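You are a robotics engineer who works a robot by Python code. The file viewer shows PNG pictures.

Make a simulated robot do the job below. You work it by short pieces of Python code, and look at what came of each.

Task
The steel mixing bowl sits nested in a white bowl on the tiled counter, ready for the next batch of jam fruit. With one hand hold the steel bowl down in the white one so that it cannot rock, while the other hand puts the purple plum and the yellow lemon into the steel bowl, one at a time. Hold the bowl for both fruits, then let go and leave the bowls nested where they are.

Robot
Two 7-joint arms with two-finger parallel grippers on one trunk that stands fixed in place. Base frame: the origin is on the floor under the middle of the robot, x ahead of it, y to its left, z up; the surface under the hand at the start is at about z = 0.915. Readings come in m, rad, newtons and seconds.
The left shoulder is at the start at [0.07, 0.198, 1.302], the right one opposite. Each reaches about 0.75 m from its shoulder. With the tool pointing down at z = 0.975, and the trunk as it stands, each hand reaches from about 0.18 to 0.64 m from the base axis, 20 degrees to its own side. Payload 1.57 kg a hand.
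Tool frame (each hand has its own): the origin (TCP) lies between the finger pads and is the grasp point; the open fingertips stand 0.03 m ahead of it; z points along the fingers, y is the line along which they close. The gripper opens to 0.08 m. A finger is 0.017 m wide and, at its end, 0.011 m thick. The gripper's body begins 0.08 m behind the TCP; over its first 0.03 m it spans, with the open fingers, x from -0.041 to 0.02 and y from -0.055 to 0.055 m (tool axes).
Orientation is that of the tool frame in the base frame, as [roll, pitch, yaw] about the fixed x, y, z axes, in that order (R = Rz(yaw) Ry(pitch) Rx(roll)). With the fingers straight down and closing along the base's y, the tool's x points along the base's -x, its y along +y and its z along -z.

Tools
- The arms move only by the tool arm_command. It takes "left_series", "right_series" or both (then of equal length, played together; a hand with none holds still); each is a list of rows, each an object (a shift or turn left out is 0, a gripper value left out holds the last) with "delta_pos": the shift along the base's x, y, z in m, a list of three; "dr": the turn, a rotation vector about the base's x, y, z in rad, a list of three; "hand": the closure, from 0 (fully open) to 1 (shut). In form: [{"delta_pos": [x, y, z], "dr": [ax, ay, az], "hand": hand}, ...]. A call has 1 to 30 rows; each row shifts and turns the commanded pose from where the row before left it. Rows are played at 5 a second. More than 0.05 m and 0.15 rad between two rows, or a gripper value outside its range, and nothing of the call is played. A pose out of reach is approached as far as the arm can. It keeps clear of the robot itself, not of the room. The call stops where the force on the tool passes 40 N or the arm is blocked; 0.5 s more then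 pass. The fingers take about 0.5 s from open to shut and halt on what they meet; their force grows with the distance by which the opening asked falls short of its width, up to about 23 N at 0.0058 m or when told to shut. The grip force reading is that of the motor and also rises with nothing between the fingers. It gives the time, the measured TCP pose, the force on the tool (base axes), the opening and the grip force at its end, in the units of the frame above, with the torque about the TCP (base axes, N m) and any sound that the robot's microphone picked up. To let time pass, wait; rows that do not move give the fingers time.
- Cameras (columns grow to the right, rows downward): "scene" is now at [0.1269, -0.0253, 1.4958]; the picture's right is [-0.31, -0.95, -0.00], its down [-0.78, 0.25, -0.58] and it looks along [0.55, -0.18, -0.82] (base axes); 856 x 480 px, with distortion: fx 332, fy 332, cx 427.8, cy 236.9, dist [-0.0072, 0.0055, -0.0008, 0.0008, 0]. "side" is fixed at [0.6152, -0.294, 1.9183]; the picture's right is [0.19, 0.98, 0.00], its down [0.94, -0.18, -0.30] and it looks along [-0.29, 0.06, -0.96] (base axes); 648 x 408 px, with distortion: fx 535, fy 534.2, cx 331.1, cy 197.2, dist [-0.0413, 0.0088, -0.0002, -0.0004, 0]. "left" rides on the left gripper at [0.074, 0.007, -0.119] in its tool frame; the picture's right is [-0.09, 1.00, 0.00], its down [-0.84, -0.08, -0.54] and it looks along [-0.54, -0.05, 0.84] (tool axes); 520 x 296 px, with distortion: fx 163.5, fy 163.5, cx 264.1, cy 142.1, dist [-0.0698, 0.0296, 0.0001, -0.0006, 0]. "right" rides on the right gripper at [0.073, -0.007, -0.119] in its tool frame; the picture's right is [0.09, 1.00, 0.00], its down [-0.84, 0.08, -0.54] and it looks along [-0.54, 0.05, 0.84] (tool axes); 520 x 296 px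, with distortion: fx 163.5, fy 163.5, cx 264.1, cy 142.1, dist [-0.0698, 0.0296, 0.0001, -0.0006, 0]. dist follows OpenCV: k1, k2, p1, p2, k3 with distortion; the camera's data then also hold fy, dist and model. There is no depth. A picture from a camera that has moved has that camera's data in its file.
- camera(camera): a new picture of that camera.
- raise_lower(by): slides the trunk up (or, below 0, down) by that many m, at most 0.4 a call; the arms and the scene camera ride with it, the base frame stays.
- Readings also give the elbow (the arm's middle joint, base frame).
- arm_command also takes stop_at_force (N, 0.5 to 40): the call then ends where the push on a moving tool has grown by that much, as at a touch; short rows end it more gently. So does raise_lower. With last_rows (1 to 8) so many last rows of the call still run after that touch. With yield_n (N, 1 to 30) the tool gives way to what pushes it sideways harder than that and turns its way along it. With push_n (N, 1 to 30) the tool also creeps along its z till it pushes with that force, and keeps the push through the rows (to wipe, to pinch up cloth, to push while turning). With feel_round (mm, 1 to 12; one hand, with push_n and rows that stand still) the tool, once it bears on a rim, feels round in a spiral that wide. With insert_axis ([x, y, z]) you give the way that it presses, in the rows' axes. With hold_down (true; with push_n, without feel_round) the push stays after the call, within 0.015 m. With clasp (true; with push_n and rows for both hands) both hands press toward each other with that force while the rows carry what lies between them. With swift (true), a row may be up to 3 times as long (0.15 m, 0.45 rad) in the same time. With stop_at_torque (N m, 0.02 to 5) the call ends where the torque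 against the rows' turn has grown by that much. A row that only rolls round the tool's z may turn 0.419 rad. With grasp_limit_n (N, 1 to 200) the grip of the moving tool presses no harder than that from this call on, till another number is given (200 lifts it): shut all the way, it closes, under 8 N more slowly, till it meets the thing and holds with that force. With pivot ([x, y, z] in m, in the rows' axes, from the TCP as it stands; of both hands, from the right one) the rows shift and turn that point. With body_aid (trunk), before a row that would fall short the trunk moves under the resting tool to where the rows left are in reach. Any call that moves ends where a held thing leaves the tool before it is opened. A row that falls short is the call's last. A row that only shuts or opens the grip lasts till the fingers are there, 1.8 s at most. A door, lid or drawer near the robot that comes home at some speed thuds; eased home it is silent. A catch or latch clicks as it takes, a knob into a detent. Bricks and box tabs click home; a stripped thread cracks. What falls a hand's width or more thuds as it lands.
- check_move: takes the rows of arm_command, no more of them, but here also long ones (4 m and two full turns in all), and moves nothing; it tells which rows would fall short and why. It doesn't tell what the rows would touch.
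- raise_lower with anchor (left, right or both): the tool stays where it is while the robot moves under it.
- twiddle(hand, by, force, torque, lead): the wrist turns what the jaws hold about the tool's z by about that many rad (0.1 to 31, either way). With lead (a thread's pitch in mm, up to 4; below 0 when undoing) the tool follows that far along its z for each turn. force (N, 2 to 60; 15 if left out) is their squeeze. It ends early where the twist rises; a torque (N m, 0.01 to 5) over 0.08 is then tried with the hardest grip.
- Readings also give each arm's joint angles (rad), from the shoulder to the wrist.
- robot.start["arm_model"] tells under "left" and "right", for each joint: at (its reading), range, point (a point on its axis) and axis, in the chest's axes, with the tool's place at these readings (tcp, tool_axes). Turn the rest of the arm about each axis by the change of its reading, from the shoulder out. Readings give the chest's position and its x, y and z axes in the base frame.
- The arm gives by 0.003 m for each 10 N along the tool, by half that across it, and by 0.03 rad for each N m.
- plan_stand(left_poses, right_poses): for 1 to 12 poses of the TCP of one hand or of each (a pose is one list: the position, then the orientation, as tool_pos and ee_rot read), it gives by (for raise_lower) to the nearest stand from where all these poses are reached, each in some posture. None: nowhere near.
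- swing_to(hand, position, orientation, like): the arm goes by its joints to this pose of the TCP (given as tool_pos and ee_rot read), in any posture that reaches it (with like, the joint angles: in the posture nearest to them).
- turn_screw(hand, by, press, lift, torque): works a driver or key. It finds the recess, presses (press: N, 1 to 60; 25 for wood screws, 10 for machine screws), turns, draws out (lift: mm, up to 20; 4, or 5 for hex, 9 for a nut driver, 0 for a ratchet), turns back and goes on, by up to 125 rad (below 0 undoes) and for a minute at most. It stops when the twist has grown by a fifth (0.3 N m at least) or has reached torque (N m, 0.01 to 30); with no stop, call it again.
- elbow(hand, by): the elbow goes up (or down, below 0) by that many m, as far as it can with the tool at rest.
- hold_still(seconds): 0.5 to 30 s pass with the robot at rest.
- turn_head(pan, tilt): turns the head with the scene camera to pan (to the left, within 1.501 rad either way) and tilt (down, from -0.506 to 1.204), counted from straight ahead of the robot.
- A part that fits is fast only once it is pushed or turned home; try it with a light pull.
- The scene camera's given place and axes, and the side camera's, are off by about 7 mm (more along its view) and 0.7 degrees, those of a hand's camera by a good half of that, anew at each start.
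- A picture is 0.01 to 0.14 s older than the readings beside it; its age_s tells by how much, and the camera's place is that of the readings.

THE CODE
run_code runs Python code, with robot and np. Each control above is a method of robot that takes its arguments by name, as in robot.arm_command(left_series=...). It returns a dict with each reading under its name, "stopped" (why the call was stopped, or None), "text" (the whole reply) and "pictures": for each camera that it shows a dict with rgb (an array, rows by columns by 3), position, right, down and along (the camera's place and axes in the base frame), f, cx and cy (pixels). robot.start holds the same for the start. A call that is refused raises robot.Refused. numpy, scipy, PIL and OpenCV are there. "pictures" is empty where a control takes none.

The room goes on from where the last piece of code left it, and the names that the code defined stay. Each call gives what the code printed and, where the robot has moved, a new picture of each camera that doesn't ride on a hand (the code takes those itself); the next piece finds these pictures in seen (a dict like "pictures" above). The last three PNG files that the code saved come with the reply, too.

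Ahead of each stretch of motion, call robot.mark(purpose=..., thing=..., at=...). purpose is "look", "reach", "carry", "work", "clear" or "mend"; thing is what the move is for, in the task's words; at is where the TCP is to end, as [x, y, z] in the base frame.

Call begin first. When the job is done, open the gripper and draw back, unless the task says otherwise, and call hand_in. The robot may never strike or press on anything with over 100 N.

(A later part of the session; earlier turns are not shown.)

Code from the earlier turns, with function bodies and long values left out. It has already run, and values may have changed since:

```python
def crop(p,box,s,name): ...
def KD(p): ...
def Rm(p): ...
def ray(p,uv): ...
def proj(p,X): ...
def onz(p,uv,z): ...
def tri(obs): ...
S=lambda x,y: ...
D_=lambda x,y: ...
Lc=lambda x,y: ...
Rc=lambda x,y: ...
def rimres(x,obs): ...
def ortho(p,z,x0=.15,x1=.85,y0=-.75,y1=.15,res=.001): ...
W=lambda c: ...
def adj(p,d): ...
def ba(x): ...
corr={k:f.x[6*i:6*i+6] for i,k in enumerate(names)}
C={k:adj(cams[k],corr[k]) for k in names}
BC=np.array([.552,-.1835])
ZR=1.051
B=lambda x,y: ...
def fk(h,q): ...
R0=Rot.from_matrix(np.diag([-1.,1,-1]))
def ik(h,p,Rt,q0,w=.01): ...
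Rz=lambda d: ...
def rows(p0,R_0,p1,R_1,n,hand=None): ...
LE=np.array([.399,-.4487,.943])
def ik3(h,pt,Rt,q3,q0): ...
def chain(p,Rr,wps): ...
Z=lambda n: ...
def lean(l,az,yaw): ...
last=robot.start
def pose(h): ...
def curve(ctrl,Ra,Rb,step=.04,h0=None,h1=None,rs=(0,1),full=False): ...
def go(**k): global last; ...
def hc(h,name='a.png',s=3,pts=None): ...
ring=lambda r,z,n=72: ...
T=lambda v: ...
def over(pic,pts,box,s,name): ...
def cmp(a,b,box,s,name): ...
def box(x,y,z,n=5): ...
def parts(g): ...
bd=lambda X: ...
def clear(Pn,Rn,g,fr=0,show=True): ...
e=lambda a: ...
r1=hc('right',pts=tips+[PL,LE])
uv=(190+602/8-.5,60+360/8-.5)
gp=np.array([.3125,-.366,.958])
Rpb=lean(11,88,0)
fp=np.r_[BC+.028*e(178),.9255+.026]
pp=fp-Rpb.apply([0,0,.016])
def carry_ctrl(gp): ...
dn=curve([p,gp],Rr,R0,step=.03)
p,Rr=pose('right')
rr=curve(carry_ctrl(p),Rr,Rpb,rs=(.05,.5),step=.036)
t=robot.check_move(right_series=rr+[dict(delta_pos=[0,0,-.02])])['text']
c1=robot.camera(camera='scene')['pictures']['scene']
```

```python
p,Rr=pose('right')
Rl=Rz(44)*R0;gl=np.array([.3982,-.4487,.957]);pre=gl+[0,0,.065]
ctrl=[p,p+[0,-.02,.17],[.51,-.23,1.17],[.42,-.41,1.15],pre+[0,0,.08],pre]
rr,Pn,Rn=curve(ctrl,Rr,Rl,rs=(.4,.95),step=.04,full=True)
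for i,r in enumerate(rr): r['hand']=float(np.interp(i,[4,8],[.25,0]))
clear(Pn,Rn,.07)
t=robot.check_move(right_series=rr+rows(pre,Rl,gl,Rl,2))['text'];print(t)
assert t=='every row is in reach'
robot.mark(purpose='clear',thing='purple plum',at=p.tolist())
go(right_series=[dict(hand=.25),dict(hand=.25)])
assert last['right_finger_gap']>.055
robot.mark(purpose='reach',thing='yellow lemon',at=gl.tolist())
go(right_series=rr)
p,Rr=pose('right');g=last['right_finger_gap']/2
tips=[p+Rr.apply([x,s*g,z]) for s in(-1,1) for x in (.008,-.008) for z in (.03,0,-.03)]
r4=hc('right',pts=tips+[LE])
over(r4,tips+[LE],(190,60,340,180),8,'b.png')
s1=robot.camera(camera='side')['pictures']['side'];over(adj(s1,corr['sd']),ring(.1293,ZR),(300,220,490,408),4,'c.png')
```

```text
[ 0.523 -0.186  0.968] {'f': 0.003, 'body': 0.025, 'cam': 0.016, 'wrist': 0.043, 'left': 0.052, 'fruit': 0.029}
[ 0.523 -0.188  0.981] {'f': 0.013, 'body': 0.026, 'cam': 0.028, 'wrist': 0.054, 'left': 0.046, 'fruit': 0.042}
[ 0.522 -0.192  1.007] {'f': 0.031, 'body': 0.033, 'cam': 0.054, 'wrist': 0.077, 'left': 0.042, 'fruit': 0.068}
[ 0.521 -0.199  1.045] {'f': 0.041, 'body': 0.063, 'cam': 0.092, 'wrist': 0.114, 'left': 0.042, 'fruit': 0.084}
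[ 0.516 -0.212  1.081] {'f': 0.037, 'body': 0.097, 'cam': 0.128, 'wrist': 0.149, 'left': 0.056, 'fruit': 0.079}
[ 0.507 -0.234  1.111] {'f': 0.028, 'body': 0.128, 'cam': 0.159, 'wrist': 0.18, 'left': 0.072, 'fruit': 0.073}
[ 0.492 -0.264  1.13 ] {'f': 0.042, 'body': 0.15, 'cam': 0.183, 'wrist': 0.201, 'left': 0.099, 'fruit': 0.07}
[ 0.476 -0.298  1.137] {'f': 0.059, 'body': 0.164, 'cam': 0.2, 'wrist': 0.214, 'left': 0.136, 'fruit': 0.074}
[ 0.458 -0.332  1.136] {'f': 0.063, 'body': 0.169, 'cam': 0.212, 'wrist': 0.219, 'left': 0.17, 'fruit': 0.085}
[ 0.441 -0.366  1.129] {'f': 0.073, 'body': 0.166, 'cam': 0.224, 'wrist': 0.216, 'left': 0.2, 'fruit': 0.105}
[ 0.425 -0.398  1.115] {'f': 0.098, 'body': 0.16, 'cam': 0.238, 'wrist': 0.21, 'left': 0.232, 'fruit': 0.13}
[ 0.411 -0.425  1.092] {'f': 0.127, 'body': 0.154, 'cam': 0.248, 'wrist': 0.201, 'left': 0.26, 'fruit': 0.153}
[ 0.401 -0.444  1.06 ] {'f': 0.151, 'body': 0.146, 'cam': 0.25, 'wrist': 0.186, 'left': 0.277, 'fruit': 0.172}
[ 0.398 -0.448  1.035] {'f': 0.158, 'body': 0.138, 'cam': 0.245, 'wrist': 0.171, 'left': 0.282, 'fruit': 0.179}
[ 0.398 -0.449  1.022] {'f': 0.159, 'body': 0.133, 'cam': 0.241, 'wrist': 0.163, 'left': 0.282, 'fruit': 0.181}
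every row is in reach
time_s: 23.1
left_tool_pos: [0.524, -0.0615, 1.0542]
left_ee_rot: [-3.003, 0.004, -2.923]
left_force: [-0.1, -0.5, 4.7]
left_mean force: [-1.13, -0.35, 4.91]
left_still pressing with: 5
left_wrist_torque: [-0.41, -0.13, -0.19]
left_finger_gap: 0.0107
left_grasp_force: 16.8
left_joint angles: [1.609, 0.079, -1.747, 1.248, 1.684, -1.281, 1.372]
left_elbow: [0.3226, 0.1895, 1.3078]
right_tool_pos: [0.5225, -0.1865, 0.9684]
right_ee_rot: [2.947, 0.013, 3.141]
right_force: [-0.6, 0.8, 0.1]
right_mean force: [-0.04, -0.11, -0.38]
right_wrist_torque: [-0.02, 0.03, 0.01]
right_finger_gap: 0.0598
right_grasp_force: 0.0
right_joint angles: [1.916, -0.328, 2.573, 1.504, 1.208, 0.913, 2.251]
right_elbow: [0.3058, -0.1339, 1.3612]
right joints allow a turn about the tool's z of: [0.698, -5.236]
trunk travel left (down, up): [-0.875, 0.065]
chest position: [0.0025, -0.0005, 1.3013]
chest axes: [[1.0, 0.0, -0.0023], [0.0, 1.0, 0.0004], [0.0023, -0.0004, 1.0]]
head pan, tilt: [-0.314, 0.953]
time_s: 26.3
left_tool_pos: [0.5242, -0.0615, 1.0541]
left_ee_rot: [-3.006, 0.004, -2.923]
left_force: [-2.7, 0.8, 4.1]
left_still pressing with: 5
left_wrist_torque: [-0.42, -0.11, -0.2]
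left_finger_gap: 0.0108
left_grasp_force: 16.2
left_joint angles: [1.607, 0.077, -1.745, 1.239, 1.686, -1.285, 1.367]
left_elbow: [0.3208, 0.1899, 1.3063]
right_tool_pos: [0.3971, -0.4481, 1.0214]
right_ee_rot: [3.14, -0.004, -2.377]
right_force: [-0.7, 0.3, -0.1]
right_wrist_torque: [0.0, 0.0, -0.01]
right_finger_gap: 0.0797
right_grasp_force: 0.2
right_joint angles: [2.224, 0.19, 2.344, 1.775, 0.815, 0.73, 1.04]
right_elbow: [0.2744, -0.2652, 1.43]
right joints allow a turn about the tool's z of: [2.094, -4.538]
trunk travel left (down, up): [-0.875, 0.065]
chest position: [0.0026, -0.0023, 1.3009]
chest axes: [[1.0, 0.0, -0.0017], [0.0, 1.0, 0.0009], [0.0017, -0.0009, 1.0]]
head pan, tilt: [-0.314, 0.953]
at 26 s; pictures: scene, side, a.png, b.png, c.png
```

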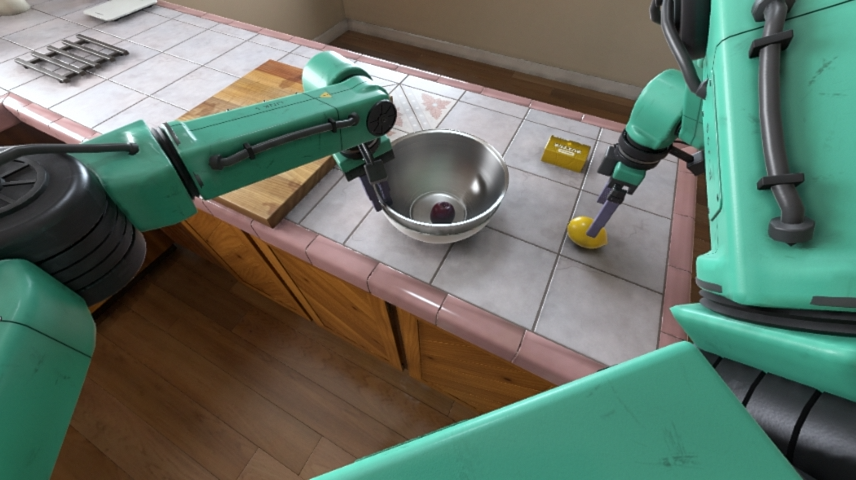

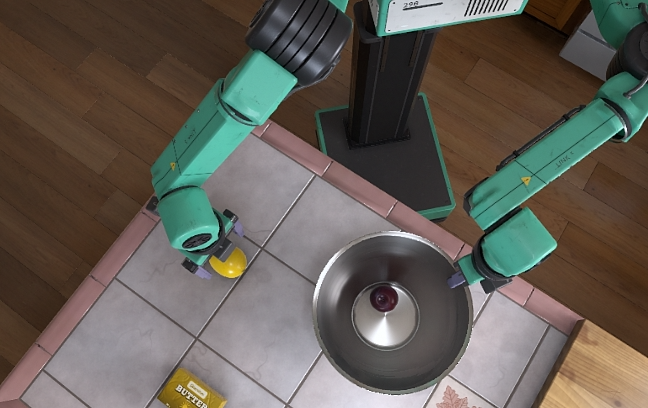

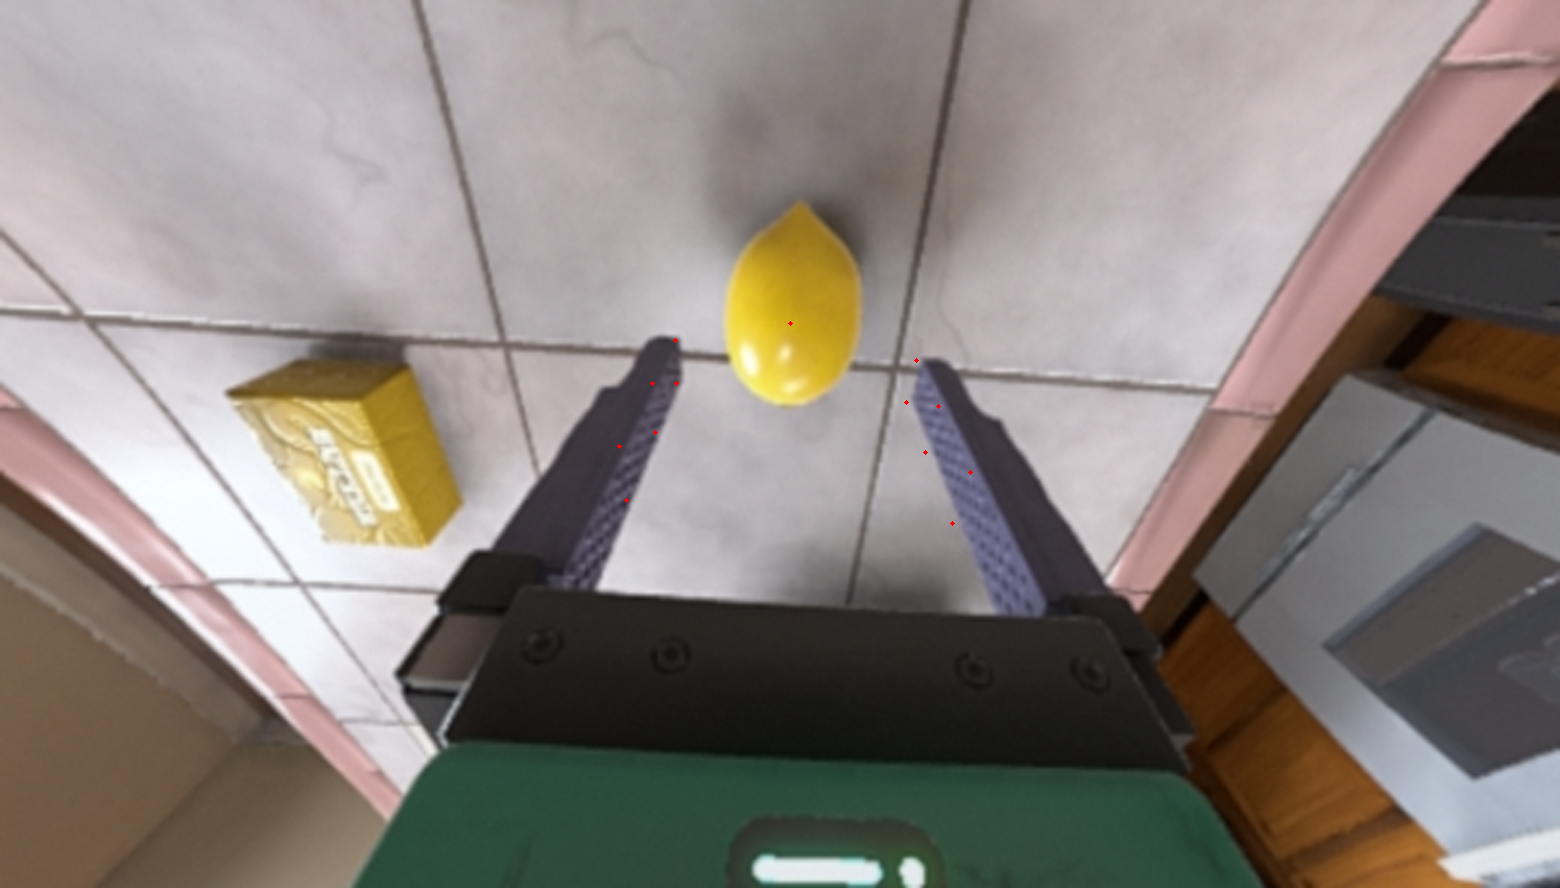

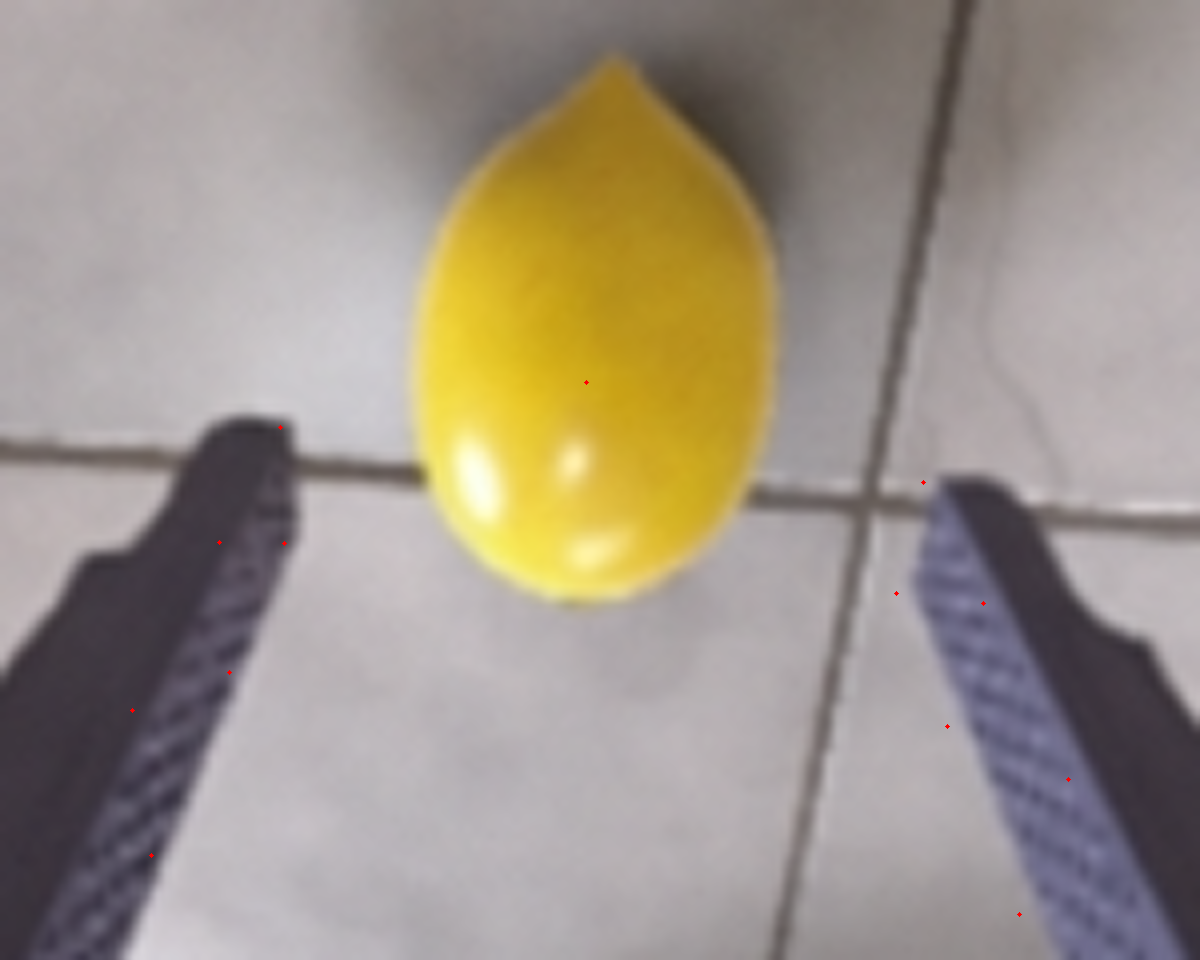

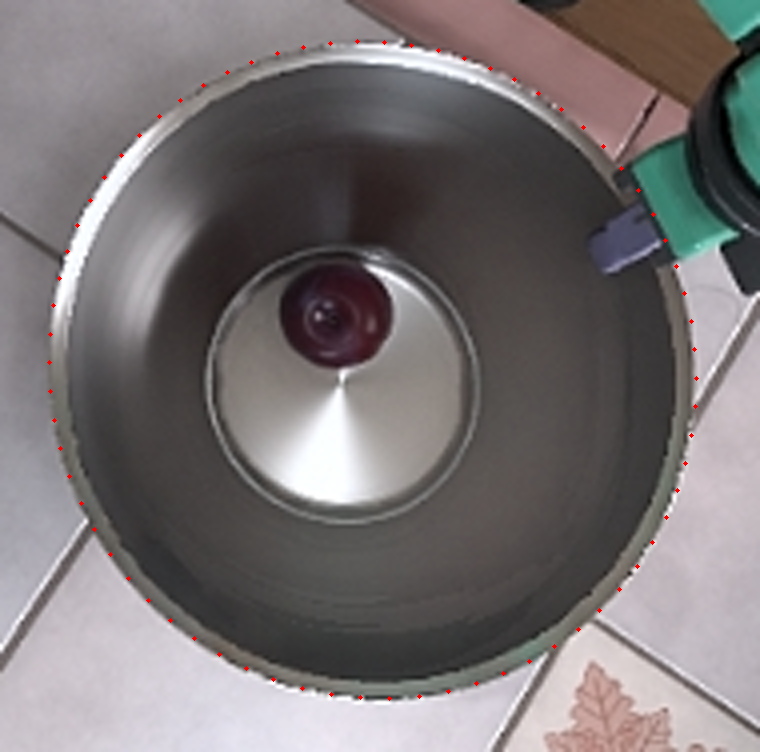

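```python
plum_in=onz(adj(s1,corr['sd']),(300+336/4-.5,220+314/4-.5),.952);print(plum_in)
print(onz(r4,(190+(597-13)/8-.5,60+(350+8)/8-.5),.943),onz(r4,(190+(617-13)/8-.5,60+(52+8)/8-.5),.943))
gl=np.array([.397,-.4507,.958])
p,Rr=pose('right');dn=curve([p,gl],Rr,Rl,step=.03)
def lem_ctrl(g): return [g,g+[0,0,.15],[.45,-.39,1.13],[.55,-.23,1.17],pq+[0,-.025,.16],pq+[0,0,.012]]
for l,az,yaw,oa,orr in ((10,75,35,35,.036),(10,85,35,35,.036),(11,80,44,40,.037),(10,75,25,25,.038),(10,70,30,30,.038),(12,75,40,35,.038)):
    Rq=lean(l,az,yaw);fq=np.r_[BC+orr*e(oa),.9255+.028];pq=fq-Rq.apply([0,0,.015])
    rr,Pn,Rn=curve(lem_ctrl(gl),Rl,Rq,rs=(.05,.5),step=.036,full=True)
    print(l,az,yaw,oa,orr,robot.check_move(right_series=dn+rr+rows(Pn[-1],Rq,pq,Rq,1))['text'][:150],'tip-plum',np.linalg.norm(fq+Rq.apply([.041,0,0])-plum_in).round(3),np.linalg.norm(fq-plum_in).round(3));clear([Pn[-4],pq],[Rq,Rq],.068,.028)
```

```text
[ 0.52346605 -0.18225246  0.952     ]
[ 0.39664186 -0.45206866  0.943     ] [ 0.36584617 -0.48292914  0.943     ]
10 75 35 35 0.036 every row is in reach tip-plum 0.025 0.061
[ 0.577 -0.182  1.049] {'f': 0.05, 'body': 0.078, 'cam': 0.088, 'wrist': 0.124, 'left': 0.021, 'fruit': 0.064}
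[ 0.581 -0.165  0.968] {'f': 0.003, 'body': 0.022, 'cam': 0.034, 'wrist': 0.061, 'left': 0.037, 'fruit': 0.001}
10 85 35 35 0.036 every row is in reach tip-plum 0.025 0.061
[ 0.577 -0.182  1.049] {'f': 0.05, 'body': 0.077, 'cam': 0.089, 'wrist': 0.124, 'left': 0.022, 'fruit': 0.064}
[ 0.581 -0.165  0.968] {'f': 0.002, 'body': 0.019, 'cam': 0.035, 'wrist': 0.057, 'left': 0.038, 'fruit': 0.001}
11 80 44 40 0.037 every row is in reach tip-plum 0.028 0.061
[ 0.576 -0.179  1.049] {'f': 0.05, 'body': 0.077, 'cam': 0.085, 'wrist': 0.122, 'left': 0.018, 'fruit': 0.065}
[ 0.58  -0.163  0.968] {'f': 0.001, 'body': 0.021, 'cam': 0.032, 'wrist': 0.061, 'left': 0.035, 'fruit': 0.001}
10 75 25 25 0.038 every row is in reach tip-plum 0.026 0.065
[ 0.581 -0.186  1.049] {'f': 0.047, 'body': 0.076, 'cam': 0.09, 'wrist': 0.124, 'left': 0.032, 'fruit': 0.06}
[ 0.586 -0.17   0.968] {'f': 0.001, 'body': 0.017, 'cam': 0.037, 'wrist': 0.056, 'left': 0.044, 'fruit': 0.001}
10 70 30 30 0.038 every row is in reach tip-plum 0.026 0.064
[ 0.58  -0.183  1.049] {'f': 0.048, 'body': 0.078, 'cam': 0.088, 'wrist': 0.124, 'left': 0.024, 'fruit': 0.061}
[ 0.584 -0.167  0.968] {'f': 0.002, 'body': 0.021, 'cam': 0.036, 'wrist': 0.06, 'left': 0.039, 'fruit': 0.001}
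12 75 40 35 0.038 every row is in reach tip-plum 0.029 0.063
[ 0.578 -0.181  1.049] {'f': 0.048, 'body': 0.075, 'cam': 0.082, 'wrist': 0.12, 'left': 0.022, 'fruit': 0.063}
[ 0.582 -0.165  0.968] {'f': 0.001, 'body': 0.02, 'cam': 0.03, 'wrist': 0.061, 'left': 0.037, 'fruit': 0.001}
at 26 s; pictures: scene, side
```

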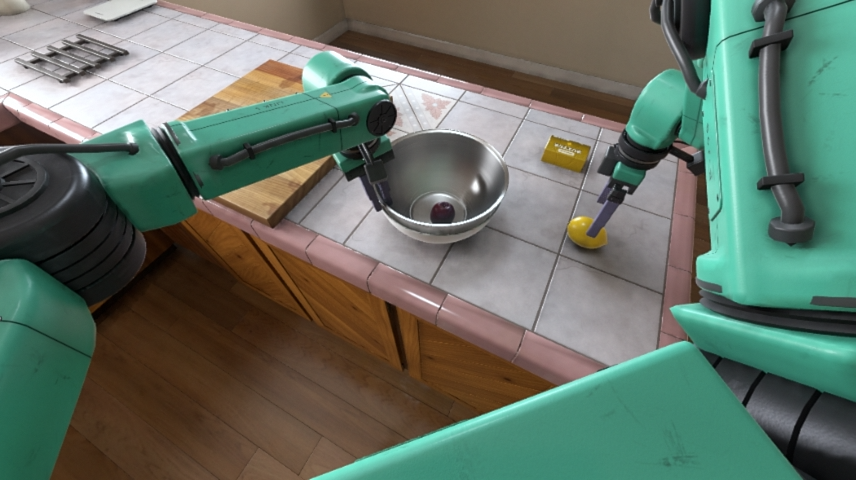

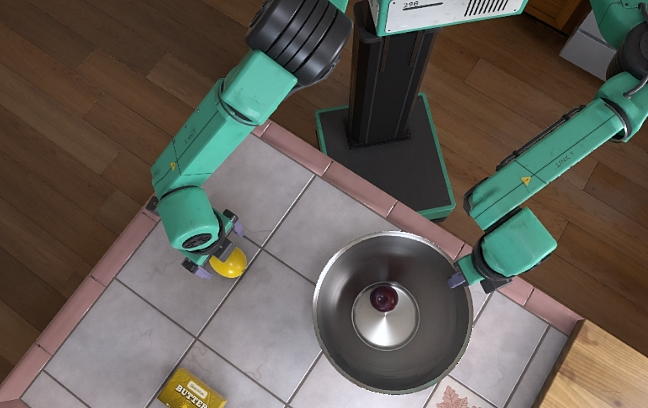

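```python
gl=np.array([.3968,-.4512,.958])
go(right_series=curve([p,gl],Rr,Rl,step=.03)+Z(1))
go(right_series=[dict(hand=1.),dict(hand=1.)],grasp_limit_n=10)
r5=hc('right')
```

```text
time_s: 27.9
left_tool_pos: [0.5243, -0.0615, 1.0541]
left_ee_rot: [-3.006, 0.004, -2.923]
left_force: [-2.2, 0.7, 4.2]
left_still pressing with: 5
left_wrist_torque: [-0.38, -0.11, -0.21]
left_finger_gap: 0.0108
left_grasp_force: 16.5
left_joint angles: [1.607, 0.075, -1.745, 1.237, 1.686, -1.285, 1.365]
left_elbow: [0.3208, 0.1899, 1.3063]
right_tool_pos: [0.3985, -0.452, 0.9595]
right_ee_rot: [-3.138, 0.0, -2.371]
right_force: [0.8, -0.4, -1.0]
right_wrist_torque: [-0.03, 0.0, 0.02]
right_finger_gap: 0.0797
right_grasp_force: 0.1
right_joint angles: [2.07, 0.304, 2.461, 1.688, 0.89, 0.604, 0.981]
right_elbow: [0.2835, -0.288, 1.3977]
right joints allow a turn about the tool's z of: [2.094, -4.189]
trunk travel left (down, up): [-0.875, 0.065]
chest position: [0.0026, -0.0023, 1.3009]
chest axes: [[1.0, 0.0, -0.0017], [0.0, 1.0, 0.0009], [0.0017, -0.0009, 1.0]]
head pan, tilt: [-0.314, 0.953]
time_s: 30.2
left_tool_pos: [0.5243, -0.0615, 1.0541]
left_ee_rot: [-3.006, 0.004, -2.923]
left_force: [-2.1, 1.1, 4.3]
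left_mean force: [-2.41, 0.91, 4.15]
left_still pressing with: 5
left_wrist_torque: [-0.37, -0.1, -0.21]
left_finger_gap: 0.0108
left_grasp_force: 16.9
left_joint angles: [1.607, 0.077, -1.745, 1.239, 1.686, -1.285, 1.365]
left_elbow: [0.3208, 0.1899, 1.3063]
right_tool_pos: [0.3989, -0.4521, 0.9596]
right_ee_rot: [3.14, 0.001, -2.374]
right_force: [-0.6, -0.2, -0.1]
right_mean force: [0.15, 0.37, 0.03]
right_wrist_torque: [-0.03, 0.02, 0.0]
right_finger_gap: 0.0554
right_grasp_force: 8.8
right_joint angles: [2.065, 0.304, 2.457, 1.681, 0.888, 0.616, 0.986]
right_elbow: [0.2827, -0.2907, 1.3959]
right joints allow a turn about the tool's z of: [2.094, -4.189]
trunk travel left (down, up): [-0.875, 0.065]
chest position: [0.0027, -0.0024, 1.3009]
chest axes: [[1.0, 0.0, -0.0018], [0.0, 1.0, 0.001], [0.0018, -0.001, 1.0]]
head pan, tilt: [-0.314, 0.953]
at 30 s; pictures: scene, side, a.png
```

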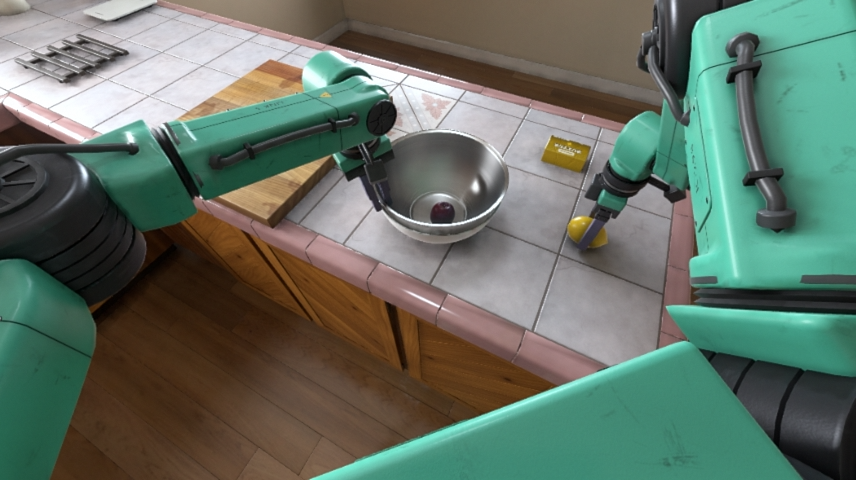

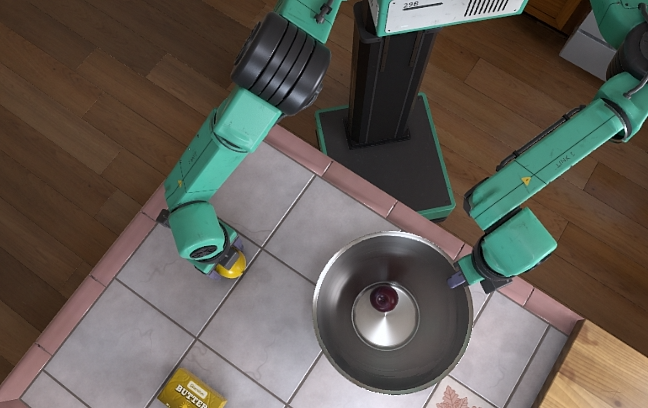

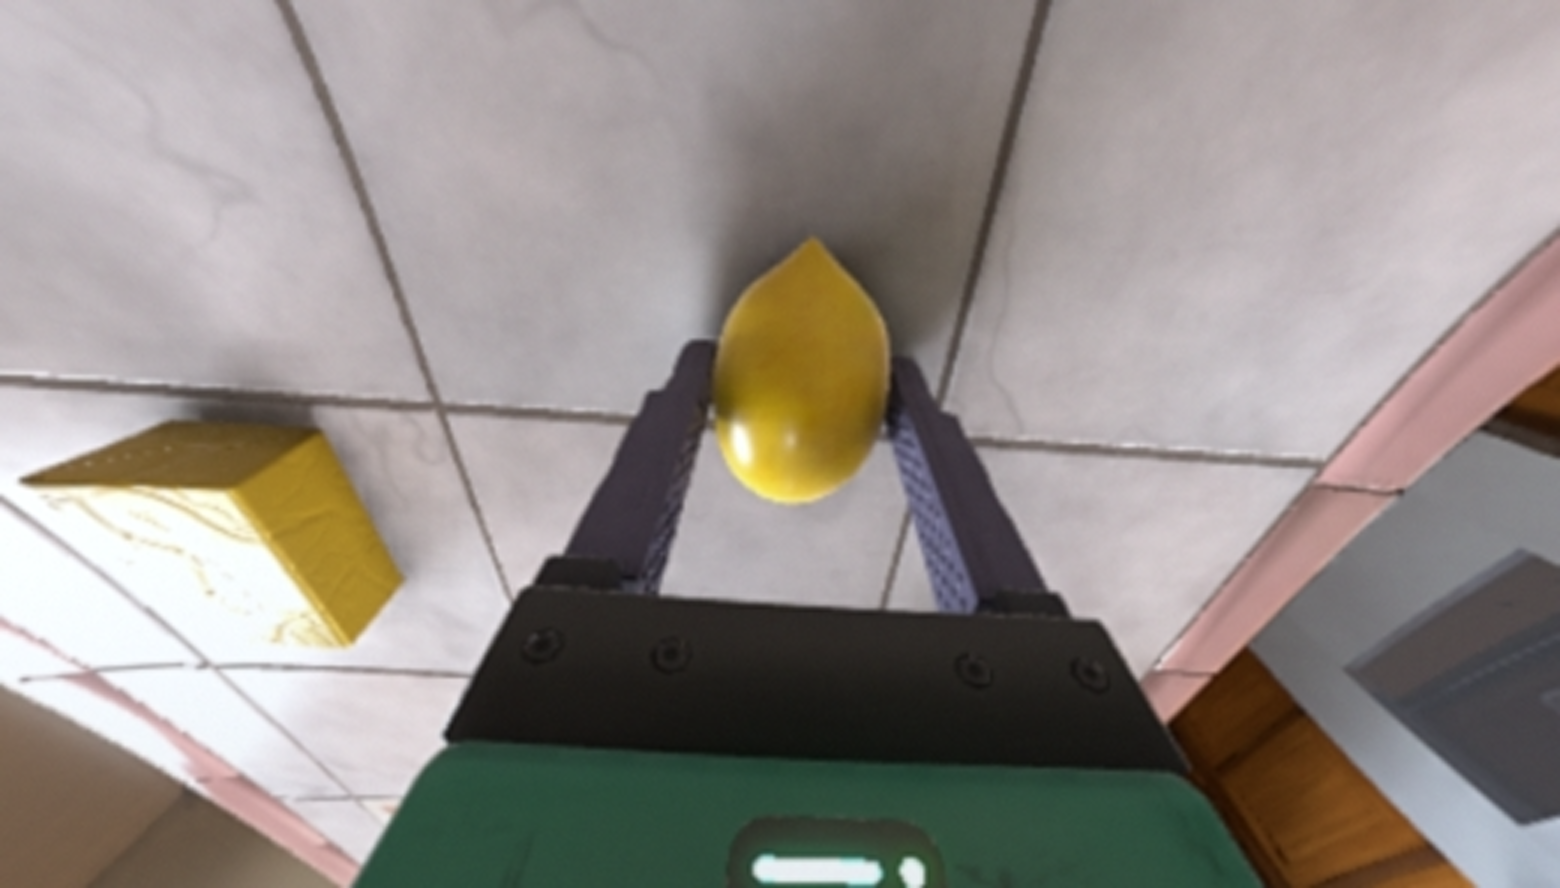

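```python
p,Rr=pose('right')
def lem_ctrl(g): return [g,g+[0,0,.15],[.45,-.39,1.13],[.545,-.25,1.17],pq+[-.005,-.05,.14],pq+[.002,0,.014]]
for l,az,yaw,oa,orr in ((9,65,38,33,.039),(10,65,38,33,.039)):
    Rq=lean(l,az,yaw);fq=np.r_[BC+orr*e(oa),.9255+.028];pq=fq-Rq.apply([0,0,.0165])
    rr,Pn,Rn=curve(lem_ctrl(p),Rr,Rq,rs=(.05,.5),step=.036,full=True)
    print(l,az,yaw,oa,orr,robot.check_move(right_series=rr+[dict(delta_pos=[0,0,-.02])])['text'][:150],'tip-plum',np.linalg.norm(fq+Rq.apply([.044,0,0])-plum_in).round(3),np.linalg.norm(fq-plum_in).round(3))
clear(Pn,Rn,.056,.04);clear([pq],[Rq],.066,.028)
```

```text
9 65 38 33 0.039 every row is in reach tip-plum 0.028 0.064
10 65 38 33 0.039 every row is in reach tip-plum 0.028 0.064
[ 0.399 -0.452  0.96 ] {'f': 0.162, 'body': 0.124, 'cam': 0.232, 'wrist': 0.136, 'left': 0.294, 'fruit': 0.155}
[ 0.399 -0.452  0.971] {'f': 0.162, 'body': 0.124, 'cam': 0.232, 'wrist': 0.139, 'left': 0.292, 'fruit': 0.152}
[ 0.4   -0.451  0.994] {'f': 0.16, 'body': 0.125, 'cam': 0.235, 'wrist': 0.148, 'left': 0.287, 'fruit': 0.145}
[ 0.405 -0.445  1.027] {'f': 0.152, 'body': 0.131, 'cam': 0.239, 'wrist': 0.165, 'left': 0.281, 'fruit': 0.133}
[ 0.414 -0.433  1.058] {'f': 0.136, 'body': 0.138, 'cam': 0.239, 'wrist': 0.18, 'left': 0.269, 'fruit': 0.116}
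[ 0.427 -0.415  1.084] {'f': 0.112, 'body': 0.144, 'cam': 0.234, 'wrist': 0.192, 'left': 0.25, 'fruit': 0.094}
[ 0.444 -0.392  1.103] {'f': 0.086, 'body': 0.15, 'cam': 0.225, 'wrist': 0.2, 'left': 0.227, 'fruit': 0.071}
[ 0.463 -0.367  1.116] {'f': 0.063, 'body': 0.156, 'cam': 0.213, 'wrist': 0.206, 'left': 0.201, 'fruit': 0.05}
[ 0.483 -0.34   1.124] {'f': 0.051, 'body': 0.16, 'cam': 0.2, 'wrist': 0.21, 'left': 0.174, 'fruit': 0.032}
[ 0.503 -0.312  1.127] {'f': 0.048, 'body': 0.157, 'cam': 0.187, 'wrist': 0.207, 'left': 0.145, 'fruit': 0.023}
[ 0.522 -0.284  1.124] {'f': 0.04, 'body': 0.149, 'cam': 0.174, 'wrist': 0.198, 'left': 0.116, 'fruit': 0.023}
[ 0.541 -0.257  1.114] {'f': 0.034, 'body': 0.136, 'cam': 0.158, 'wrist': 0.184, 'left': 0.091, 'fruit': 0.031}
[ 0.557 -0.232  1.098] {'f': 0.04, 'body': 0.118, 'cam': 0.137, 'wrist': 0.166, 'left': 0.068, 'fruit': 0.042}
[ 0.569 -0.21   1.074] {'f': 0.049, 'body': 0.096, 'cam': 0.11, 'wrist': 0.143, 'left': 0.047, 'fruit': 0.051}
[ 0.578 -0.193  1.046] {'f': 0.049, 'body': 0.073, 'cam': 0.082, 'wrist': 0.119, 'left': 0.03, 'fruit': 0.05}
[ 0.583 -0.178  1.015] {'f': 0.037, 'body': 0.051, 'cam': 0.056, 'wrist': 0.096, 'left': 0.021, 'fruit': 0.034}
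[ 0.585 -0.169  0.994] {'f': 0.023, 'body': 0.032, 'cam': 0.043, 'wrist': 0.083, 'left': 0.017, 'fruit': 0.015}
[ 0.585 -0.165  0.984] {'f': 0.015, 'body': 0.025, 'cam': 0.04, 'wrist': 0.075, 'left': 0.023, 'fruit': 0.004}
[ 0.583 -0.165  0.97 ] {'f': 0.003, 'body': 0.022, 'cam': 0.034, 'wrist': 0.065, 'left': 0.033, 'fruit': 0.002}
at 30 s; pictures: scene, side
```

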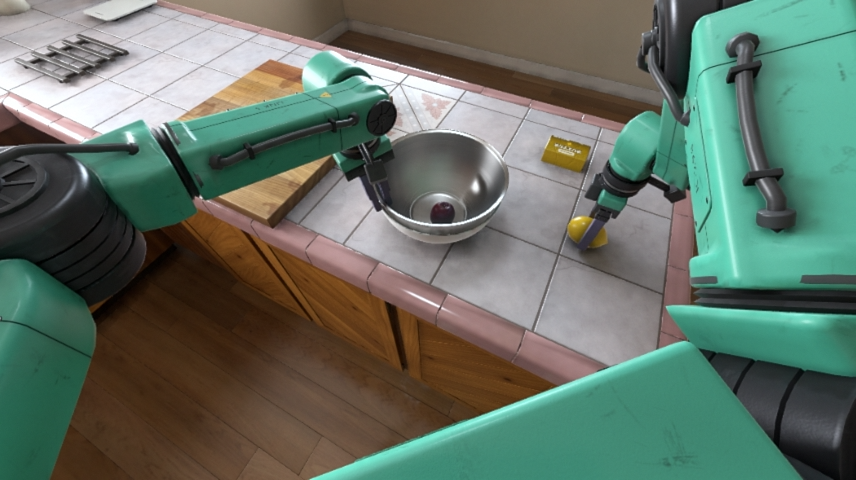

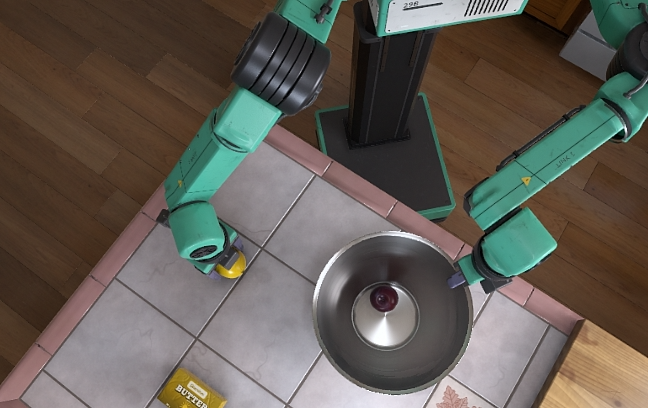

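```python
ct=lem_ctrl(p);ct[-1]=pq+[.002,-.005,.014]
rr=curve(ct,Rr,Rq,rs=(.05,.5),step=.034)
t=robot.check_move(right_series=rr+[dict(delta_pos=[-.002,.005,-.02])])['text'];assert t=='every row is in reach',t
robot.mark(purpose='carry',thing='yellow lemon',at=pq.tolist())
go(right_series=rr)
assert last['stopped'] is None and last['right_finger_gap']>.05
p,Rr=pose('right');dxy=(pq-p)[:2]
go(right_series=[dict(delta_pos=[*(dxy*(1/3 if i<3 else 0)).tolist(),-d]) for i,d in enumerate((.003,.003,.003,.002,.002,.002,.002,.002,.002,.002))],stop_at_force=2)
r6=hc('right');l5=hc('left','b.png')
```

```text
time_s: 34.5
left_tool_pos: [0.5241, -0.0614, 1.0539]
left_ee_rot: [-3.002, 0.004, -2.922]
left_force: [0.0, 0.1, 5.1]
left_still pressing with: 5
left_wrist_torque: [-0.41, -0.13, -0.2]
left_finger_gap: 0.0107
left_grasp_force: 17.1
left_joint angles: [1.607, 0.08, -1.745, 1.251, 1.682, -1.281, 1.372]
left_elbow: [0.321, 0.1904, 1.3088]
right_tool_pos: [0.585, -0.1676, 0.9814]
right_ee_rot: [3.065, 0.151, -2.483]
right_force: [0.8, -0.6, -0.8]
right_wrist_torque: [-0.02, -0.03, -0.02]
right_finger_gap: 0.0553
right_grasp_force: 8.4
right_joint angles: [1.813, -0.271, 2.538, 1.147, 1.066, 0.946, 1.841]
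right_elbow: [0.3117, -0.1475, 1.3397]
right joints allow a turn about the tool's z of: [1.222, -4.887]
trunk travel left (down, up): [-0.875, 0.065]
chest position: [0.0048, -0.0001, 1.3019]
chest axes: [[1.0, 0.0, -0.0026], [0.0, 1.0, 0.0004], [0.0026, -0.0004, 1.0]]
head pan, tilt: [-0.314, 0.953]
time_s: 35.9
left_tool_pos: [0.5242, -0.0614, 1.0539]
left_ee_rot: [-3.004, 0.004, -2.922]
left_force: [-2.1, 0.5, 4.1]
left_still pressing with: 5
left_wrist_torque: [-0.47, -0.14, -0.19]
left_finger_gap: 0.0107
left_grasp_force: 16.1
left_joint angles: [1.607, 0.077, -1.745, 1.243, 1.684, -1.285, 1.368]
left_elbow: [0.3211, 0.1922, 1.3059]
right_tool_pos: [0.584, -0.1663, 0.9749]
right_ee_rot: [3.065, 0.15, -2.481]
right_force: [-0.4, -0.1, -0.8]
right_wrist_torque: [0.01, 0.01, 0.01]
right_finger_gap: 0.0553
right_grasp_force: 9.1
right_joint angles: [1.792, -0.271, 2.539, 1.136, 1.073, 0.934, 1.843]
right_elbow: [0.3151, -0.1468, 1.333]
right joints allow a turn about the tool's z of: [1.222, -4.887]
trunk travel left (down, up): [-0.875, 0.065]
chest position: [0.0044, 0.0, 1.3018]
chest axes: [[1.0, 0.0, -0.0023], [0.0, 1.0, 0.0003], [0.0023, -0.0003, 1.0]]
head pan, tilt: [-0.314, 0.953]
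stopped in row 5 (right hand): the force on the tool changed by as much as was asked; the commanded pose now lies on the row's line, as far along as the tool got
at 36 s; pictures: scene, side, a.png, b.png
```

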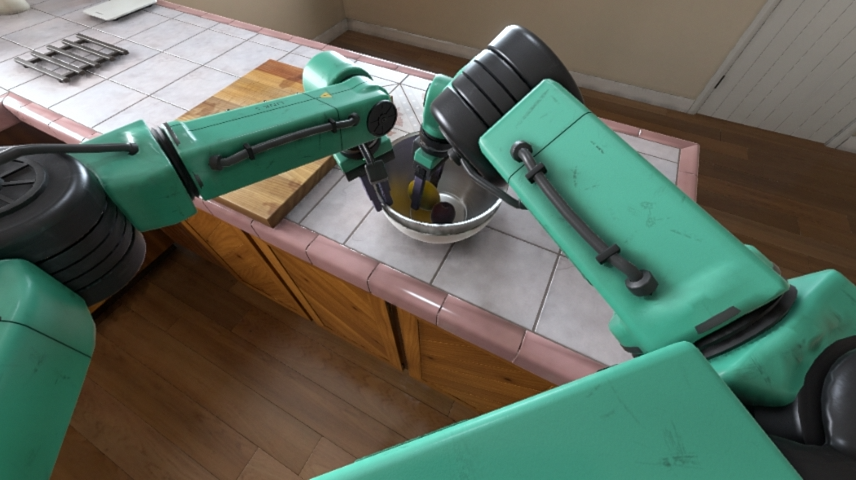

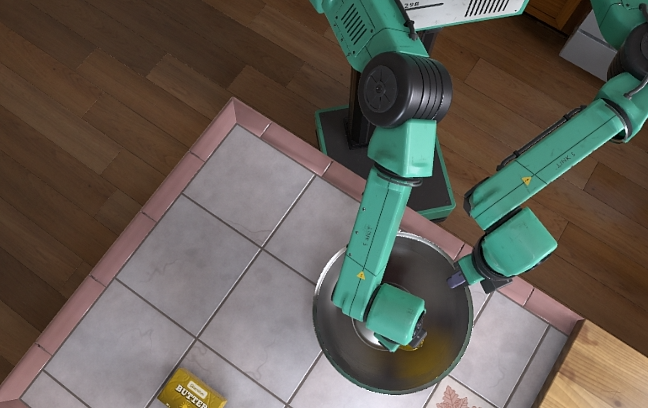

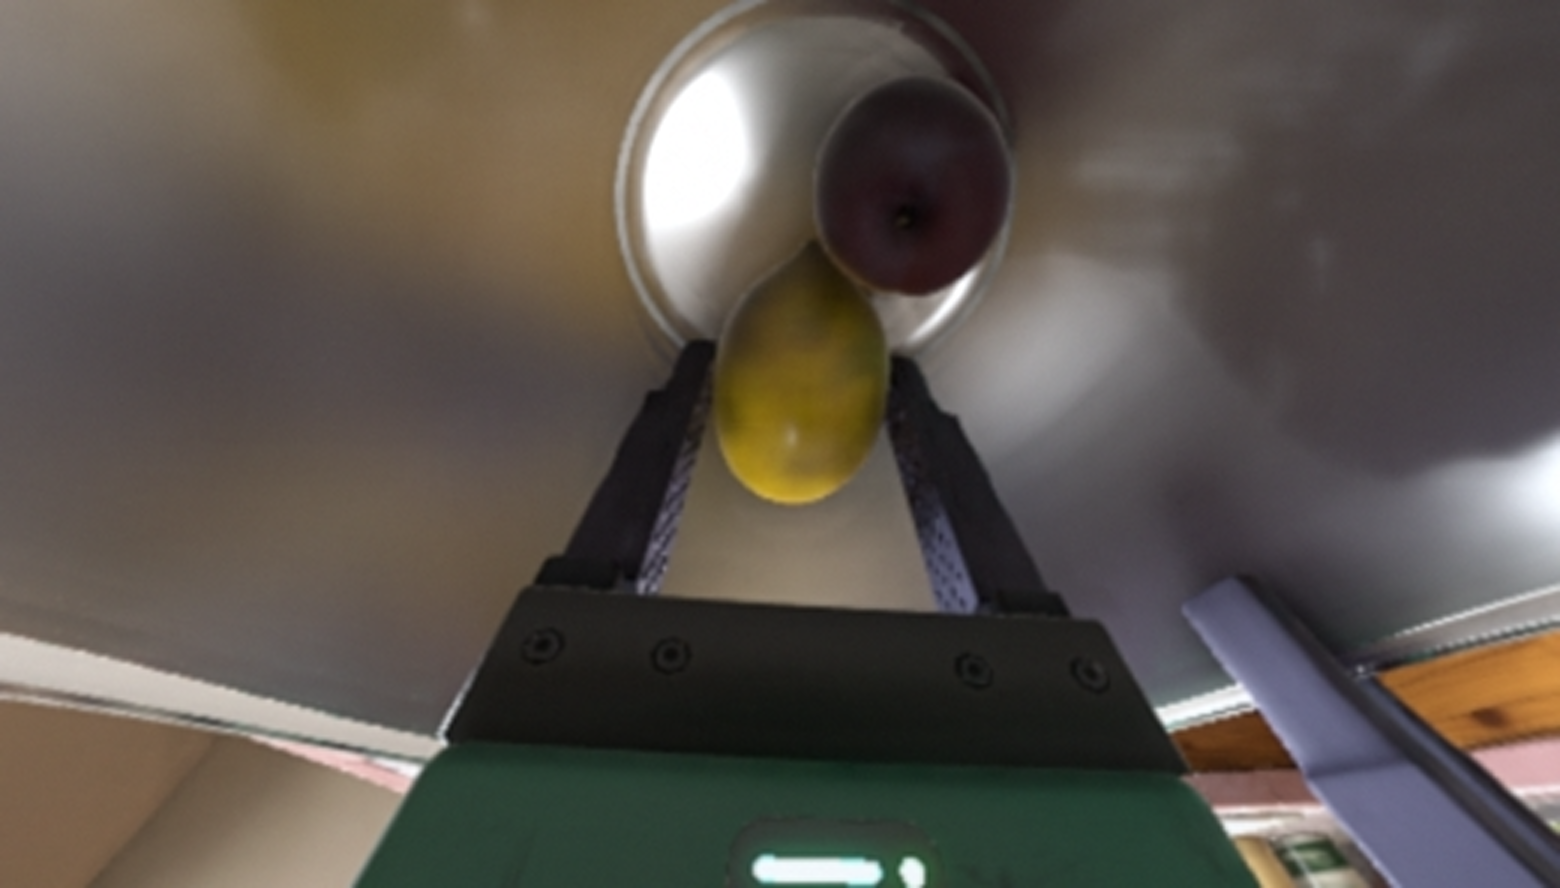

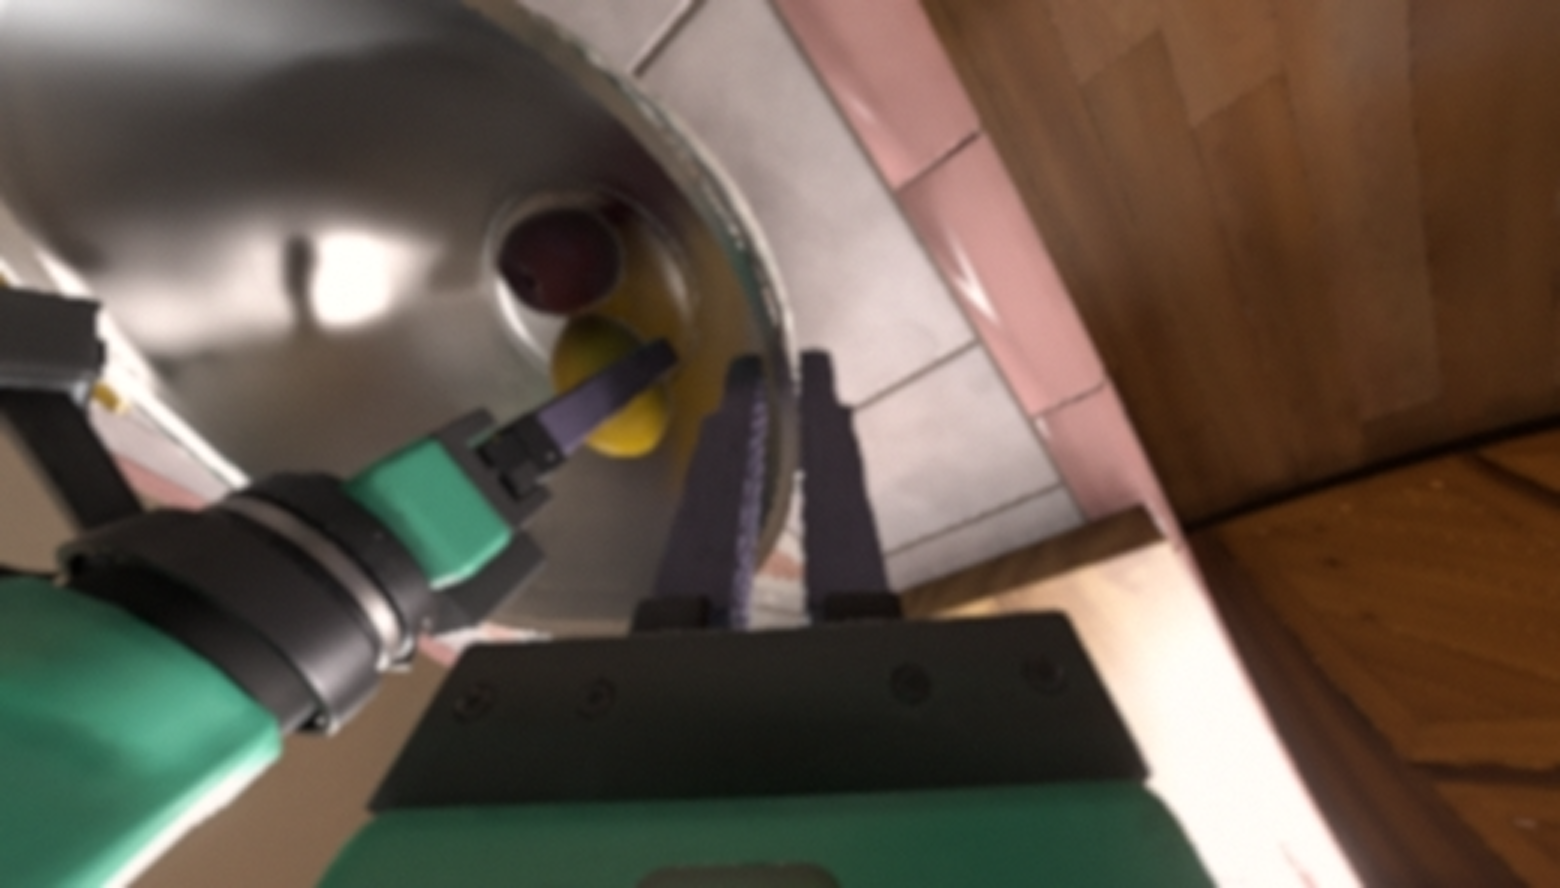

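```python
p,Rr=pose('right')
end=np.array([.48,-.35,1.17])
rr,Pn,Rn=curve([p,p+[-.005,-.015,.08],[.56,-.24,1.15],end],Rr,Rr,step=.036,full=True)
for i,r in enumerate(rr): r['hand']=float(np.interp(i,[3,7],[.15,0]))
clear(Pn,Rn,.07)
t=robot.check_move(right_series=rr)['text'];assert t=='every row is in reach',t
robot.mark(purpose='clear',thing='yellow lemon',at=end.tolist())
go(right_series=[dict(hand=.15),dict(hand=.15)])
assert last['right_finger_gap']>.063
go(right_series=rr)
s2=robot.camera(camera='side')['pictures']['side'];over(adj(s2,corr['sd']),ring(.1293,ZR),(300,220,490,408),4,'c.png')
l6=hc('left','b.png')
```

```text
[ 0.584 -0.166  0.975] {'f': 0.006, 'body': 0.022, 'cam': 0.035, 'wrist': 0.068, 'left': 0.031, 'fruit': 0.036}
[ 0.583 -0.169  0.986] {'f': 0.015, 'body': 0.028, 'cam': 0.038, 'wrist': 0.078, 'left': 0.022, 'fruit': 0.047}
[ 0.581 -0.175  1.008] {'f': 0.03, 'body': 0.045, 'cam': 0.051, 'wrist': 0.092, 'left': 0.018, 'fruit': 0.069}
[ 0.576 -0.187  1.039] {'f': 0.044, 'body': 0.07, 'cam': 0.077, 'wrist': 0.115, 'left': 0.025, 'fruit': 0.091}
[ 0.569 -0.203  1.069] {'f': 0.046, 'body': 0.093, 'cam': 0.105, 'wrist': 0.139, 'left': 0.039, 'fruit': 0.095}
[ 0.56  -0.223  1.095] {'f': 0.04, 'body': 0.117, 'cam': 0.133, 'wrist': 0.164, 'left': 0.059, 'fruit': 0.089}
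[ 0.548 -0.245  1.118] {'f': 0.04, 'body': 0.14, 'cam': 0.161, 'wrist': 0.188, 'left': 0.081, 'fruit': 0.082}
[ 0.534 -0.27   1.138] {'f': 0.053, 'body': 0.161, 'cam': 0.184, 'wrist': 0.209, 'left': 0.107, 'fruit': 0.082}
[ 0.517 -0.296  1.152] {'f': 0.07, 'body': 0.179, 'cam': 0.205, 'wrist': 0.229, 'left': 0.135, 'fruit': 0.089}
[ 0.499 -0.323  1.163] {'f': 0.085, 'body': 0.195, 'cam': 0.225, 'wrist': 0.245, 'left': 0.165, 'fruit': 0.101}
[ 0.487 -0.341  1.168] {'f': 0.094, 'body': 0.203, 'cam': 0.238, 'wrist': 0.253, 'left': 0.185, 'fruit': 0.111}
[ 0.48 -0.35  1.17] {'f': 0.098, 'body': 0.207, 'cam': 0.245, 'wrist': 0.257, 'left': 0.195, 'fruit': 0.117}
time_s: 37.4
left_tool_pos: [0.5242, -0.0614, 1.0538]
left_ee_rot: [-3.004, 0.004, -2.922]
left_force: [-1.0, 0.0, 6.3]
left_mean force: [-1.58, -0.42, 5.11]
left_still pressing with: 5
left_wrist_torque: [-0.39, -0.12, -0.19]
left_finger_gap: 0.0107
left_grasp_force: 16.9
left_joint angles: [1.607, 0.08, -1.745, 1.248, 1.682, -1.283, 1.37]
left_elbow: [0.3217, 0.19, 1.3054]
right_tool_pos: [0.5823, -0.1657, 0.9748]
right_ee_rot: [3.065, 0.15, -2.481]
right_force: [0.1, 0.6, 0.1]
right_mean force: [-0.18, 0.4, -0.1]
right_wrist_torque: [0.02, -0.01, 0.0]
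right_finger_gap: 0.0684
right_grasp_force: 0.1
right_joint angles: [1.798, -0.272, 2.543, 1.147, 1.075, 0.93, 1.838]
right_elbow: [0.3138, -0.1479, 1.3332]
right joints allow a turn about the tool's z of: [1.222, -4.887]
trunk travel left (down, up): [-0.875, 0.065]
chest position: [0.0046, -0.0001, 1.3019]
chest axes: [[1.0, 0.0, -0.0024], [0.0, 1.0, 0.0004], [0.0024, -0.0004, 1.0]]
head pan, tilt: [-0.314, 0.953]
time_s: 40.6
left_tool_pos: [0.5241, -0.0614, 1.0537]
left_ee_rot: [-3.004, 0.006, -2.922]
left_force: [-1.5, 0.3, 5.3]
left_still pressing with: 5
left_wrist_torque: [-0.44, -0.11, -0.18]
left_finger_gap: 0.0108
left_grasp_force: 17.0
left_joint angles: [1.607, 0.079, -1.745, 1.246, 1.682, -1.283, 1.37]
left_elbow: [0.3217, 0.19, 1.3054]
right_tool_pos: [0.4772, -0.3493, 1.1694]
right_ee_rot: [3.07, 0.155, -2.486]
right_force: [0.7, -0.3, -0.3]
right_wrist_torque: [-0.01, 0.01, 0.03]
right_finger_gap: 0.0801
right_grasp_force: 0.0
right_joint angles: [2.403, -0.112, 2.279, 1.655, 0.836, 1.21, 1.41]
right_elbow: [0.2502, -0.1924, 1.4738]
right joints allow a turn about the tool's z of: [1.745, -4.712]
trunk travel left (down, up): [-0.875, 0.065]
chest position: [0.0027, -0.0002, 1.3012]
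chest axes: [[1.0, 0.0, -0.002], [0.0, 1.0, 0.0006], [0.002, -0.0006, 1.0]]
head pan, tilt: [-0.314, 0.953]
at 41 s; pictures: scene, side, c.png, b.png
```

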